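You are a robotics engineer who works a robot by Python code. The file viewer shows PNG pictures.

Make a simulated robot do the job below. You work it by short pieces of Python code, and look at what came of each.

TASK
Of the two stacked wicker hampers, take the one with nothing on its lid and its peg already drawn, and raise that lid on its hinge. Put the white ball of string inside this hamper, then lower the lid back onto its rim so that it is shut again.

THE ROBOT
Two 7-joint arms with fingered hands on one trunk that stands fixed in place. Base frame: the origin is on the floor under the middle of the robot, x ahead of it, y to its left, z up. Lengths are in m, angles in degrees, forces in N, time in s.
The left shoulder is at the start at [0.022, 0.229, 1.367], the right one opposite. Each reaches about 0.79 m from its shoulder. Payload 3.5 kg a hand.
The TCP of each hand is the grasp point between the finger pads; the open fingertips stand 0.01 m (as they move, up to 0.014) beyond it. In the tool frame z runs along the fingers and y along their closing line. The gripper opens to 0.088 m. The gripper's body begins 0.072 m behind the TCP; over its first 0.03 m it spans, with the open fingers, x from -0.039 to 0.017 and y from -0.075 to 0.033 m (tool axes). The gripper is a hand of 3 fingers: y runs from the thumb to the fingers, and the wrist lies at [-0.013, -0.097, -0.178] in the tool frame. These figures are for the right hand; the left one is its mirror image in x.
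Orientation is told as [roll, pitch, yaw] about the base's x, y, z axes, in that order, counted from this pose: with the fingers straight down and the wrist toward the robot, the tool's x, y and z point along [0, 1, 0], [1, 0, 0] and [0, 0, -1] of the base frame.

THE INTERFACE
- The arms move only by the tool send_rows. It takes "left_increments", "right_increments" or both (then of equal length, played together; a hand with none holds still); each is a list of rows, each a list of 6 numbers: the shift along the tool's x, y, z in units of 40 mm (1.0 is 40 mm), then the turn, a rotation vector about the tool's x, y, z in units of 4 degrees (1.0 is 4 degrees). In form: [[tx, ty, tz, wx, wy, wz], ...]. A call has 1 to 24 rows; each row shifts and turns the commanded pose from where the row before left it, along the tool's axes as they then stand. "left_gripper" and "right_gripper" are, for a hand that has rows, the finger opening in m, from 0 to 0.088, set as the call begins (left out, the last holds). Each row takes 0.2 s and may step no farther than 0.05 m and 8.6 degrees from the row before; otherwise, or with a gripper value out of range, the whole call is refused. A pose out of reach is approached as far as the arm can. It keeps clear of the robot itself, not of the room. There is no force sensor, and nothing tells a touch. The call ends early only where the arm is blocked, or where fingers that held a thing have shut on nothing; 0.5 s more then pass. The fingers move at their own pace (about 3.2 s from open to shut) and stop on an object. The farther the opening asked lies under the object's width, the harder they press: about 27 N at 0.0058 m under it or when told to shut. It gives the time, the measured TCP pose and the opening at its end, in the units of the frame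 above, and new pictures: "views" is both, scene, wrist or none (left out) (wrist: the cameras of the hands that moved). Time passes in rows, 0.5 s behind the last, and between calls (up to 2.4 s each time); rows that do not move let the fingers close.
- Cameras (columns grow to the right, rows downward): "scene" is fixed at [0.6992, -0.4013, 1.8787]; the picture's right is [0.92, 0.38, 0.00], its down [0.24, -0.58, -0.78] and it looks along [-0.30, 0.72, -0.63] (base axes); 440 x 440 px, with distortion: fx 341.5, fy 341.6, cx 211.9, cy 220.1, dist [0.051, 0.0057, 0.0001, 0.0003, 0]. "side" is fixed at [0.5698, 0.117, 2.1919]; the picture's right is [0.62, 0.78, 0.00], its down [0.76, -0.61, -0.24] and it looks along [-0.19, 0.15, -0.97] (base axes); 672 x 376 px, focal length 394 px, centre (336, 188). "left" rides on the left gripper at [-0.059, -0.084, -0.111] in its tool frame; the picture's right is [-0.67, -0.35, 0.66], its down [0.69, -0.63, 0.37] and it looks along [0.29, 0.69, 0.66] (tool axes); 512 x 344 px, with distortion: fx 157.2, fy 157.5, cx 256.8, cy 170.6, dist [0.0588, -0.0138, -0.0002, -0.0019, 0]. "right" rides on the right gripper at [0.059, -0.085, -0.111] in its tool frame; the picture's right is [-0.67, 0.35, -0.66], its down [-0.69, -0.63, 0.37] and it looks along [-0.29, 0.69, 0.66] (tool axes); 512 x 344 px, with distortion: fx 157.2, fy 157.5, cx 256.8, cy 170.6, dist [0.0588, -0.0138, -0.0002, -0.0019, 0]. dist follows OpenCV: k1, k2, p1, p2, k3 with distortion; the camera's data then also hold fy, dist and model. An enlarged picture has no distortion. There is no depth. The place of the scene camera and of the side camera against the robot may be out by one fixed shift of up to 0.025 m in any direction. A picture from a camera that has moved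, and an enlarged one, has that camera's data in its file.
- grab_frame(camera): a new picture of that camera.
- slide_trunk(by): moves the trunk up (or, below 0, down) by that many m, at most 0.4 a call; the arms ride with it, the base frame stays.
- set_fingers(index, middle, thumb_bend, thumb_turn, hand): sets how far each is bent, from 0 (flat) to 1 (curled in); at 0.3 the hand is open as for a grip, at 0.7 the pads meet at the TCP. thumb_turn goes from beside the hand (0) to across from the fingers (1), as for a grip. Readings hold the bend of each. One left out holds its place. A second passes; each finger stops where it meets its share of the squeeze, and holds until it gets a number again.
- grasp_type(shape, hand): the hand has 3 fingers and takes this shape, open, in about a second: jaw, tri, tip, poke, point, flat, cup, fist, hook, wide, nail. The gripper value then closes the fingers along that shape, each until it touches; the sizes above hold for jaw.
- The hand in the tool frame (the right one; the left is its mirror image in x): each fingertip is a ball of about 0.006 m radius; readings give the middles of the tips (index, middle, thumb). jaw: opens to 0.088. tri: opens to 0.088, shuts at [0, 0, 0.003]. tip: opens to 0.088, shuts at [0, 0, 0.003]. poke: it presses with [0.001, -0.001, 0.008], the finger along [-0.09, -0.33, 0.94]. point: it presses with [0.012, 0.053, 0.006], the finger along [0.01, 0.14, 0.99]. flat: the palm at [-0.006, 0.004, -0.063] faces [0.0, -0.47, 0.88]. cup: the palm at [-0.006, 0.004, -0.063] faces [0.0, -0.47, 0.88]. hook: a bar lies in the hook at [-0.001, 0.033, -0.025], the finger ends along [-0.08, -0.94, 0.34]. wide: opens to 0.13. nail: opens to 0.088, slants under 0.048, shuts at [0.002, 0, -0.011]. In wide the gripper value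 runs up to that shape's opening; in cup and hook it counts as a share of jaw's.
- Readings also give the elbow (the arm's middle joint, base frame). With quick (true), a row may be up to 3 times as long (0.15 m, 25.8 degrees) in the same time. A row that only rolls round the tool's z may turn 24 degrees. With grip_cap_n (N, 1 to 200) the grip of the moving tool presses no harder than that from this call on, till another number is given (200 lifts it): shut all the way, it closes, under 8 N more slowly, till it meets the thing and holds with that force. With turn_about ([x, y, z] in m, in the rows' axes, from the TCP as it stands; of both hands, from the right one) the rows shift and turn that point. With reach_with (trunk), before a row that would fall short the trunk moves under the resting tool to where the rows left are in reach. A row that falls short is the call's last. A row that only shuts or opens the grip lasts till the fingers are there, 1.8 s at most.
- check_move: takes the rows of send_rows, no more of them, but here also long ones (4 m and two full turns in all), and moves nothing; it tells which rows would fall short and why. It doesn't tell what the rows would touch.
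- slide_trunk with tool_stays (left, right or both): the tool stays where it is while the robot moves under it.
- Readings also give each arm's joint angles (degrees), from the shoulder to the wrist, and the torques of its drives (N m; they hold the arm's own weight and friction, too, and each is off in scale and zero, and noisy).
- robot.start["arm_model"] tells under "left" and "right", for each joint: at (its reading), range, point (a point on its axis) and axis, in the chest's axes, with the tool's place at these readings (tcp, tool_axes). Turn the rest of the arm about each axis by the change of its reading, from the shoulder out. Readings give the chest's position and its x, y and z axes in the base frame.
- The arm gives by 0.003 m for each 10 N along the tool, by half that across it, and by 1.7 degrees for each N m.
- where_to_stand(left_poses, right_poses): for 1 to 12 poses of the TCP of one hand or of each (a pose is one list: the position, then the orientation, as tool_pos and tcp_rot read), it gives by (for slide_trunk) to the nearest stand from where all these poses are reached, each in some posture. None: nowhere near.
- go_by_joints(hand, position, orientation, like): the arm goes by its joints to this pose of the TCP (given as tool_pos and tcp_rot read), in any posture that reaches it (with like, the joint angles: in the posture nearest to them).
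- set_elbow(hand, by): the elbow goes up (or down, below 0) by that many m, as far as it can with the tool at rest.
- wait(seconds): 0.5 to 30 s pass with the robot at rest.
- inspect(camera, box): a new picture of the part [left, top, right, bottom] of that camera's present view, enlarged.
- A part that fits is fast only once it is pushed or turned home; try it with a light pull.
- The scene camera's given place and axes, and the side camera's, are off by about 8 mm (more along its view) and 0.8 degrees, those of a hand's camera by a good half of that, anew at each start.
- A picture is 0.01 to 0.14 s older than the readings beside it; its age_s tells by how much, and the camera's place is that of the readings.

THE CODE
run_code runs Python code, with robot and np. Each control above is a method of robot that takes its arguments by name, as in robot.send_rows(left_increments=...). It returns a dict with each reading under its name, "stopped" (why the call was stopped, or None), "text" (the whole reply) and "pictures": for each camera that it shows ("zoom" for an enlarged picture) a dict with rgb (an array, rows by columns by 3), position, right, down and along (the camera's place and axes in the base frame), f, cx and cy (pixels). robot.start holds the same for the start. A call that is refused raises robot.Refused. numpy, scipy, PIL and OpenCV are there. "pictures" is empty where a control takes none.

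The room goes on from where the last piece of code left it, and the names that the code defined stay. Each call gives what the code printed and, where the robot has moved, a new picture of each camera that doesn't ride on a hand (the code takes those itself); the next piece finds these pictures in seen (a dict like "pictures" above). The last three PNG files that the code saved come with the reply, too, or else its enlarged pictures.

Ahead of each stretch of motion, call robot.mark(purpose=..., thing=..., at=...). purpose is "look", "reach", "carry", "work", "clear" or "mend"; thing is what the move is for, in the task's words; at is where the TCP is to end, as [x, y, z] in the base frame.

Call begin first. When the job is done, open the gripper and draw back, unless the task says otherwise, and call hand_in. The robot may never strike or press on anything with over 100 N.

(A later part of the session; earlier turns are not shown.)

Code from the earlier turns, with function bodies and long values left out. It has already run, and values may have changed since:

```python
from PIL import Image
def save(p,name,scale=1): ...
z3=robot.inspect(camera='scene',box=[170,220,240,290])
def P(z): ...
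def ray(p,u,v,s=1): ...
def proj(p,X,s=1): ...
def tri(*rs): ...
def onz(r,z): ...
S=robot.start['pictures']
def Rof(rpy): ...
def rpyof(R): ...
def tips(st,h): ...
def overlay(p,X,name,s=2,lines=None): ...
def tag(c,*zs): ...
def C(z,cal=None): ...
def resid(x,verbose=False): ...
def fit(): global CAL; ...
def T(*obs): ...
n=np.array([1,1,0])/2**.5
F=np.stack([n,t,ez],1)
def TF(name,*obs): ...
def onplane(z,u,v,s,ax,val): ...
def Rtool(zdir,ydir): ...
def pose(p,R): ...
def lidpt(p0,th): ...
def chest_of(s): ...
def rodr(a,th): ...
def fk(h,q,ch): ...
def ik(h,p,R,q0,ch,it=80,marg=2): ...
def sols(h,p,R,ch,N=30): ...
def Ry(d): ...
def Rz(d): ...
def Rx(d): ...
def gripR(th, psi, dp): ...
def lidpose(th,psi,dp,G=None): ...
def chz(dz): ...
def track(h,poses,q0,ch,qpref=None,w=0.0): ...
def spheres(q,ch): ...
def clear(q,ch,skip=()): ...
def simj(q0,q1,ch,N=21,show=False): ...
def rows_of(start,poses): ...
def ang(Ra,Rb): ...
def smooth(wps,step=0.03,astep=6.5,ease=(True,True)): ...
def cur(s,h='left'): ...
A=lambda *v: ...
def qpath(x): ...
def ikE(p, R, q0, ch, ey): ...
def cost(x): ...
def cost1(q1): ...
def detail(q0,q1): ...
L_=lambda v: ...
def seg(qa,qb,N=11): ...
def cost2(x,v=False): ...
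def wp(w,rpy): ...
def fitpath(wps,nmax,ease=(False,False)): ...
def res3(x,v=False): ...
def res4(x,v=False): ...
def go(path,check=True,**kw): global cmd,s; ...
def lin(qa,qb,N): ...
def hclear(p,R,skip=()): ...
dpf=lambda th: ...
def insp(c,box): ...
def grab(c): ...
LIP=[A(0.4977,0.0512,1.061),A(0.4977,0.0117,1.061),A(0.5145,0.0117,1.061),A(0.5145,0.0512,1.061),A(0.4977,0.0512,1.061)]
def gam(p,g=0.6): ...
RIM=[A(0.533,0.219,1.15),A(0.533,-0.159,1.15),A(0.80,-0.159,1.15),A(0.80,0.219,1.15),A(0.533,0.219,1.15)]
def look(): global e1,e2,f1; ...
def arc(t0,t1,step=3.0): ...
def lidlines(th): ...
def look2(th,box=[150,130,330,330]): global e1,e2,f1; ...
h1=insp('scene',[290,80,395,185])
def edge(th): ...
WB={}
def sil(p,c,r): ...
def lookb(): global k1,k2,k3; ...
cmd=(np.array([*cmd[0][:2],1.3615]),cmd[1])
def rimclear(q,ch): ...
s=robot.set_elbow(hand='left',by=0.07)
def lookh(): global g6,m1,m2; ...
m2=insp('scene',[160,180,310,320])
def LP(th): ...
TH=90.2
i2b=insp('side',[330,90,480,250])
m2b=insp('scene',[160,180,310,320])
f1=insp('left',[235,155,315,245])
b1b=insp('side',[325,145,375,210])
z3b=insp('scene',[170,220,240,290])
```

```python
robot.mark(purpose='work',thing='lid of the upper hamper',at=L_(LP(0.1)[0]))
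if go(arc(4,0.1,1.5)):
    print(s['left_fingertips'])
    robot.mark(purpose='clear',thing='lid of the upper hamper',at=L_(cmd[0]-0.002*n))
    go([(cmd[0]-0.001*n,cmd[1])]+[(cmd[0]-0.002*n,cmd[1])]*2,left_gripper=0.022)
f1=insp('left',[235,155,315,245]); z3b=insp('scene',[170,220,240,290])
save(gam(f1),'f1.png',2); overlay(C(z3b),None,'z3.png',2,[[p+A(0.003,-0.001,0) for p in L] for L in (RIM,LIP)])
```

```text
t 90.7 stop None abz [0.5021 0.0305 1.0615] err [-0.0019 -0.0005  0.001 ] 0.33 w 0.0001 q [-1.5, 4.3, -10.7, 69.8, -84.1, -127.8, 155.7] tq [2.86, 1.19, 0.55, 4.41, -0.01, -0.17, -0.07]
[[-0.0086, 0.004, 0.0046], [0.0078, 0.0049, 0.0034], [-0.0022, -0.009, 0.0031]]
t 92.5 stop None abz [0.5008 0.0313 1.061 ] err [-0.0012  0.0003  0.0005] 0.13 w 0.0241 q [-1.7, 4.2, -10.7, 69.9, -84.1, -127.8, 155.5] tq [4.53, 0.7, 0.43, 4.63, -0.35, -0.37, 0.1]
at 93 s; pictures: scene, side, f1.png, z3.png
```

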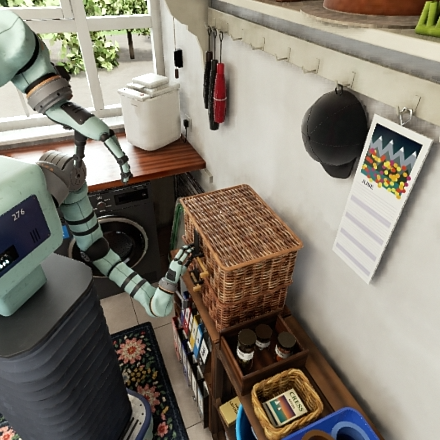

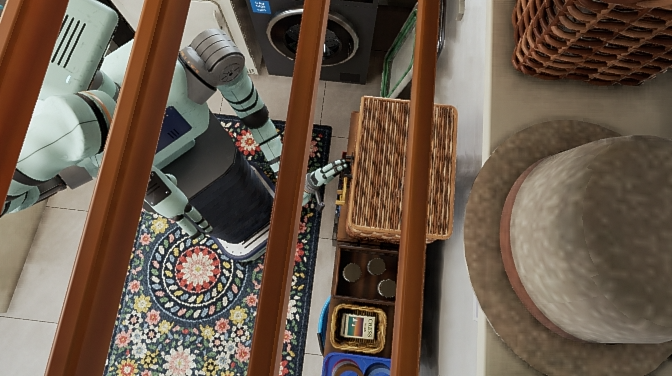

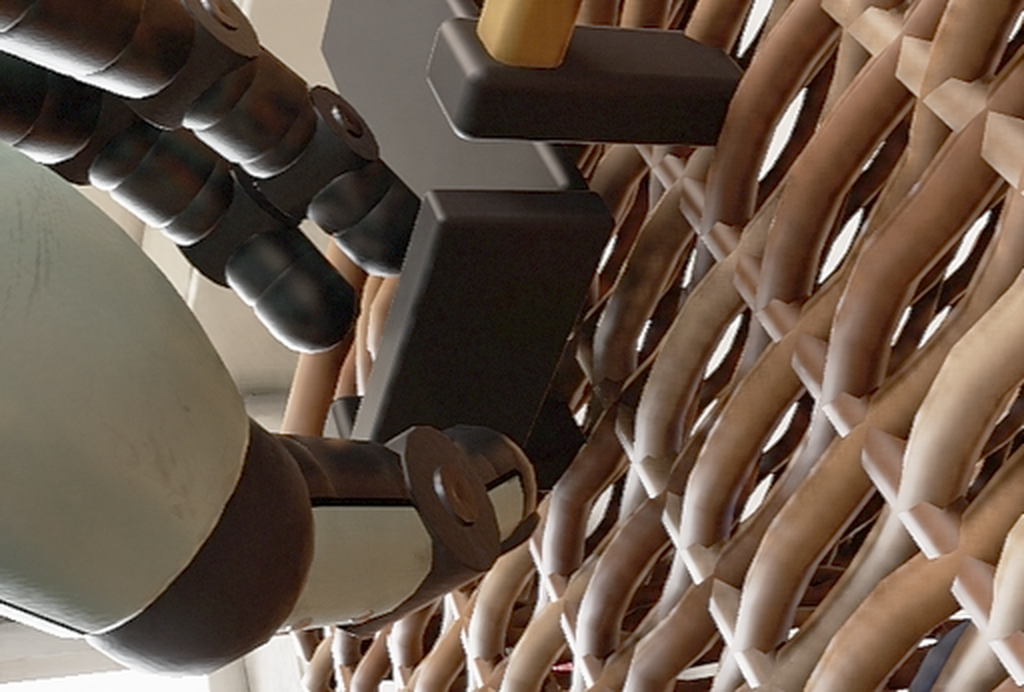

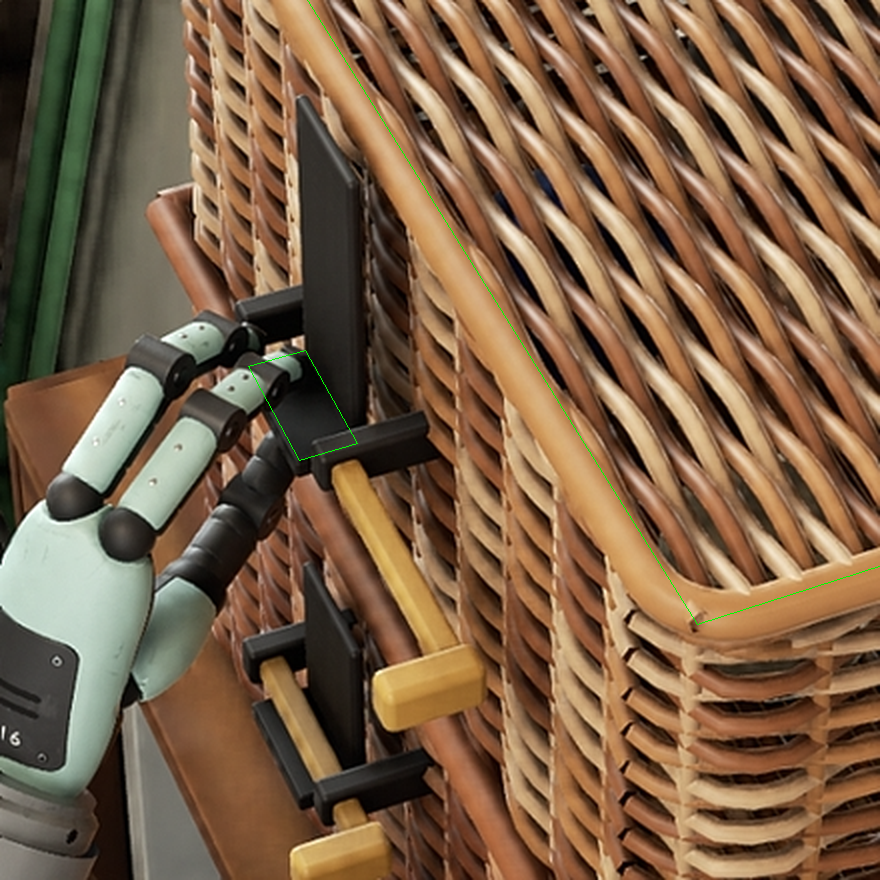

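```python
pend=A(0.385,0.0,1.08)
robot.mark(purpose='clear',thing='lid of the upper hamper',at=L_(pend))
go(smooth([cmd,(A(0.465,0.016,1.061),cmd[1]),(pend,gripR(0,24,-6))],0.025,5),left_gripper=0.088)
z3b=insp('scene',[170,220,240,290]); b1b=insp('side',[325,145,375,210]); h1f=insp('scene',[290,80,395,185]); fin=grab('scene')
W=Image.new('RGB',(880,880))
for i,p in enumerate((z3,z3b,h1,h1f)): W.paste(Image.fromarray(P(p)['rgb'].astype(np.uint8)),(440*(i%2),440*(i//2)))
W.save('cmp.png'); save(P(b1b),'b1.png',1.5)
W=Image.new('RGB',(880,440)); W.paste(Image.fromarray(S['scene']['rgb'].astype(np.uint8)),(0,0)); W.paste(Image.fromarray(fin['rgb'].astype(np.uint8)),(440,0)); W.resize((1540,770),Image.LANCZOS).save('cmp2.png')
```

```text
t 94.5 stop None abz [0.3838 0.0017 1.0809] err [-0.0012  0.0017  0.0009] 0.32 w 0.0828 q [-15.2, -0.5, -25.9, 85.4, -91.3, -129.1, 148.7] tq [1.39, -1.99, -0.2, 4.76, -0.39, -0.47, 0.08]
at 94 s; pictures: scene, side, cmp.png, b1.png, cmp2.png
```

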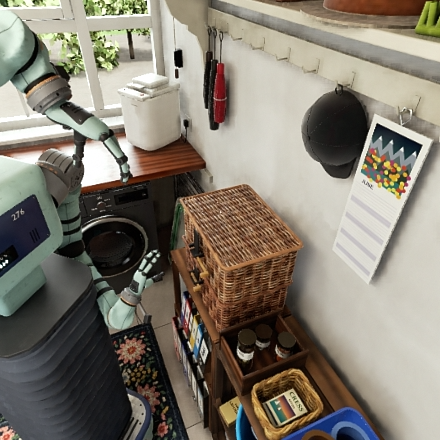

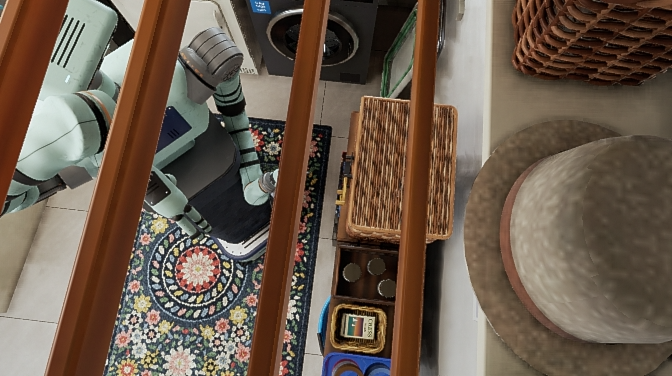

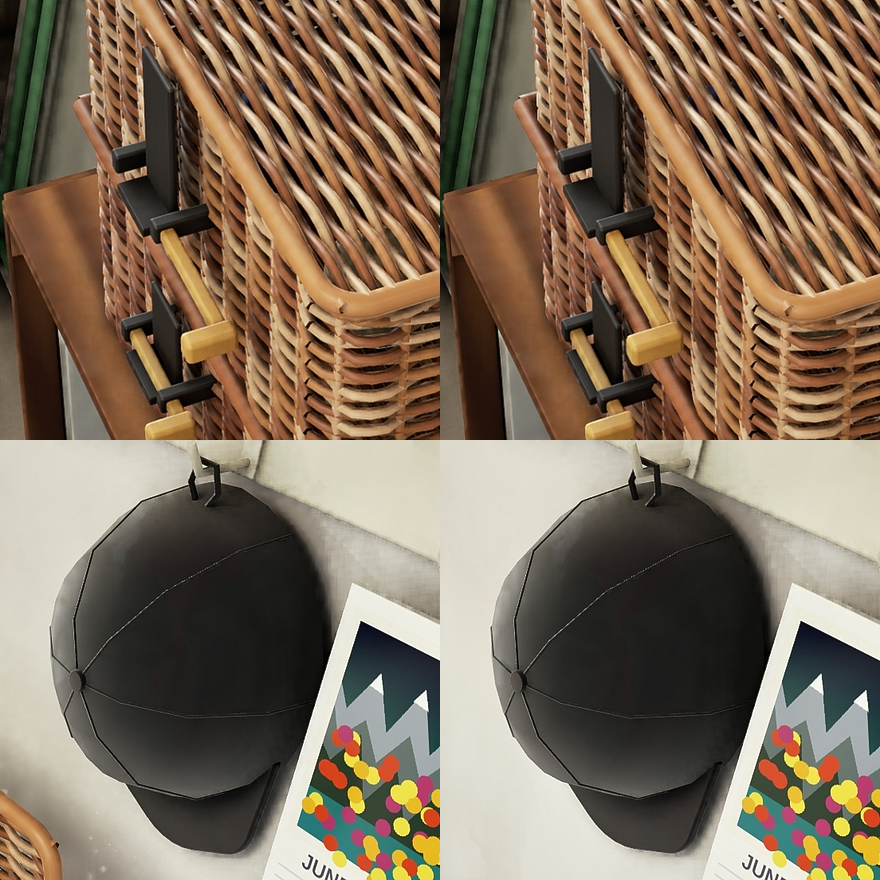

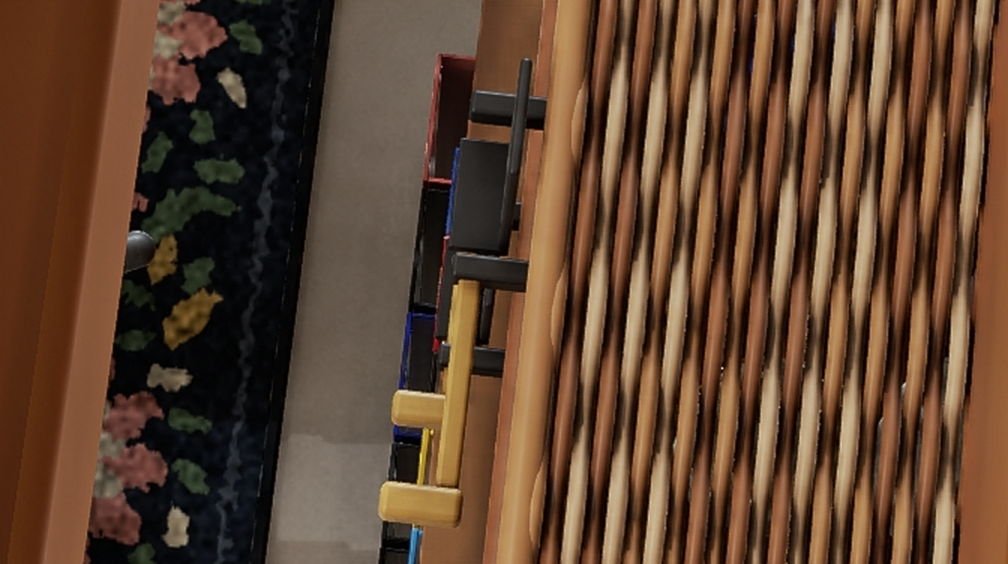

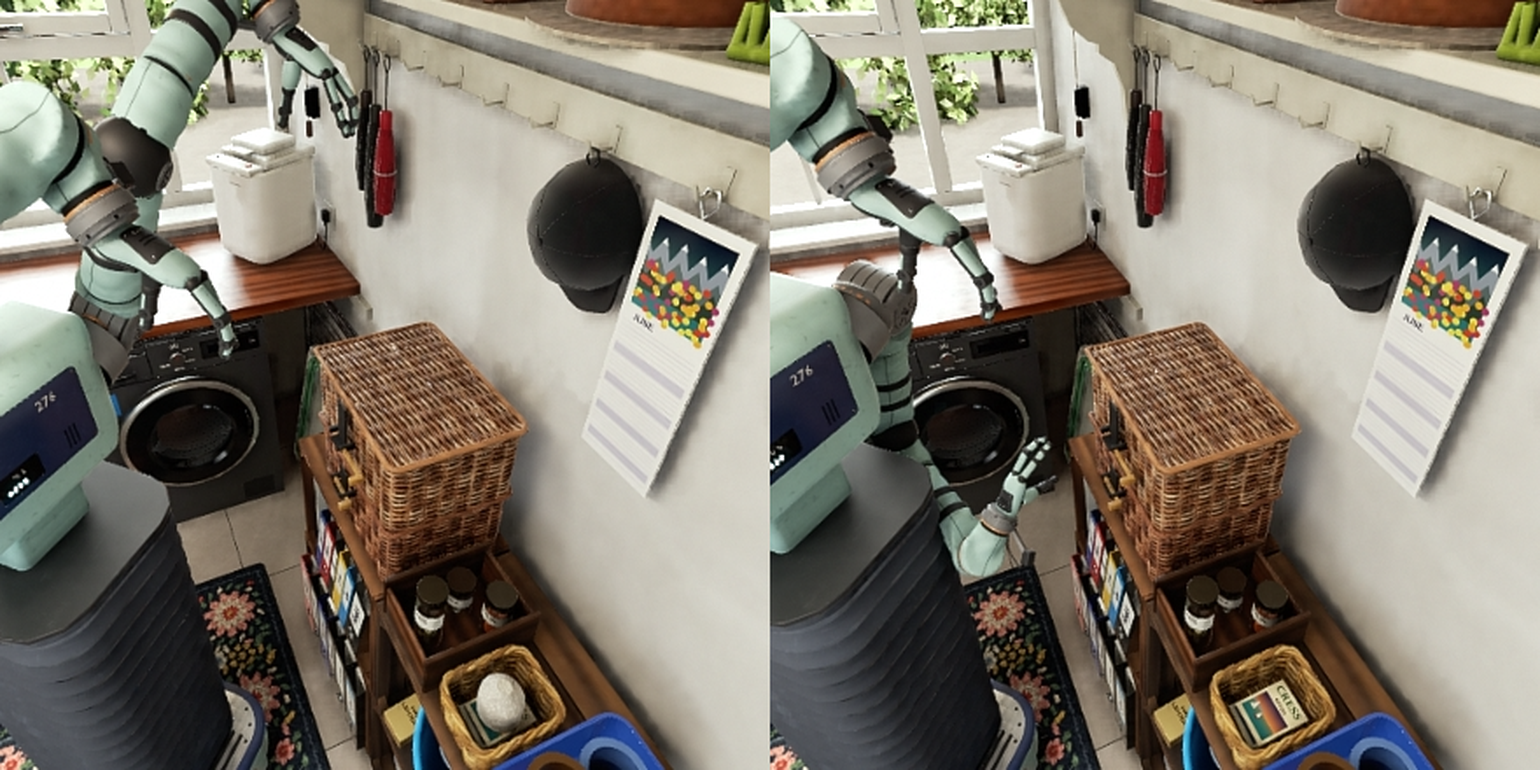

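Request:
hand_in()

```text
Handed in.
```

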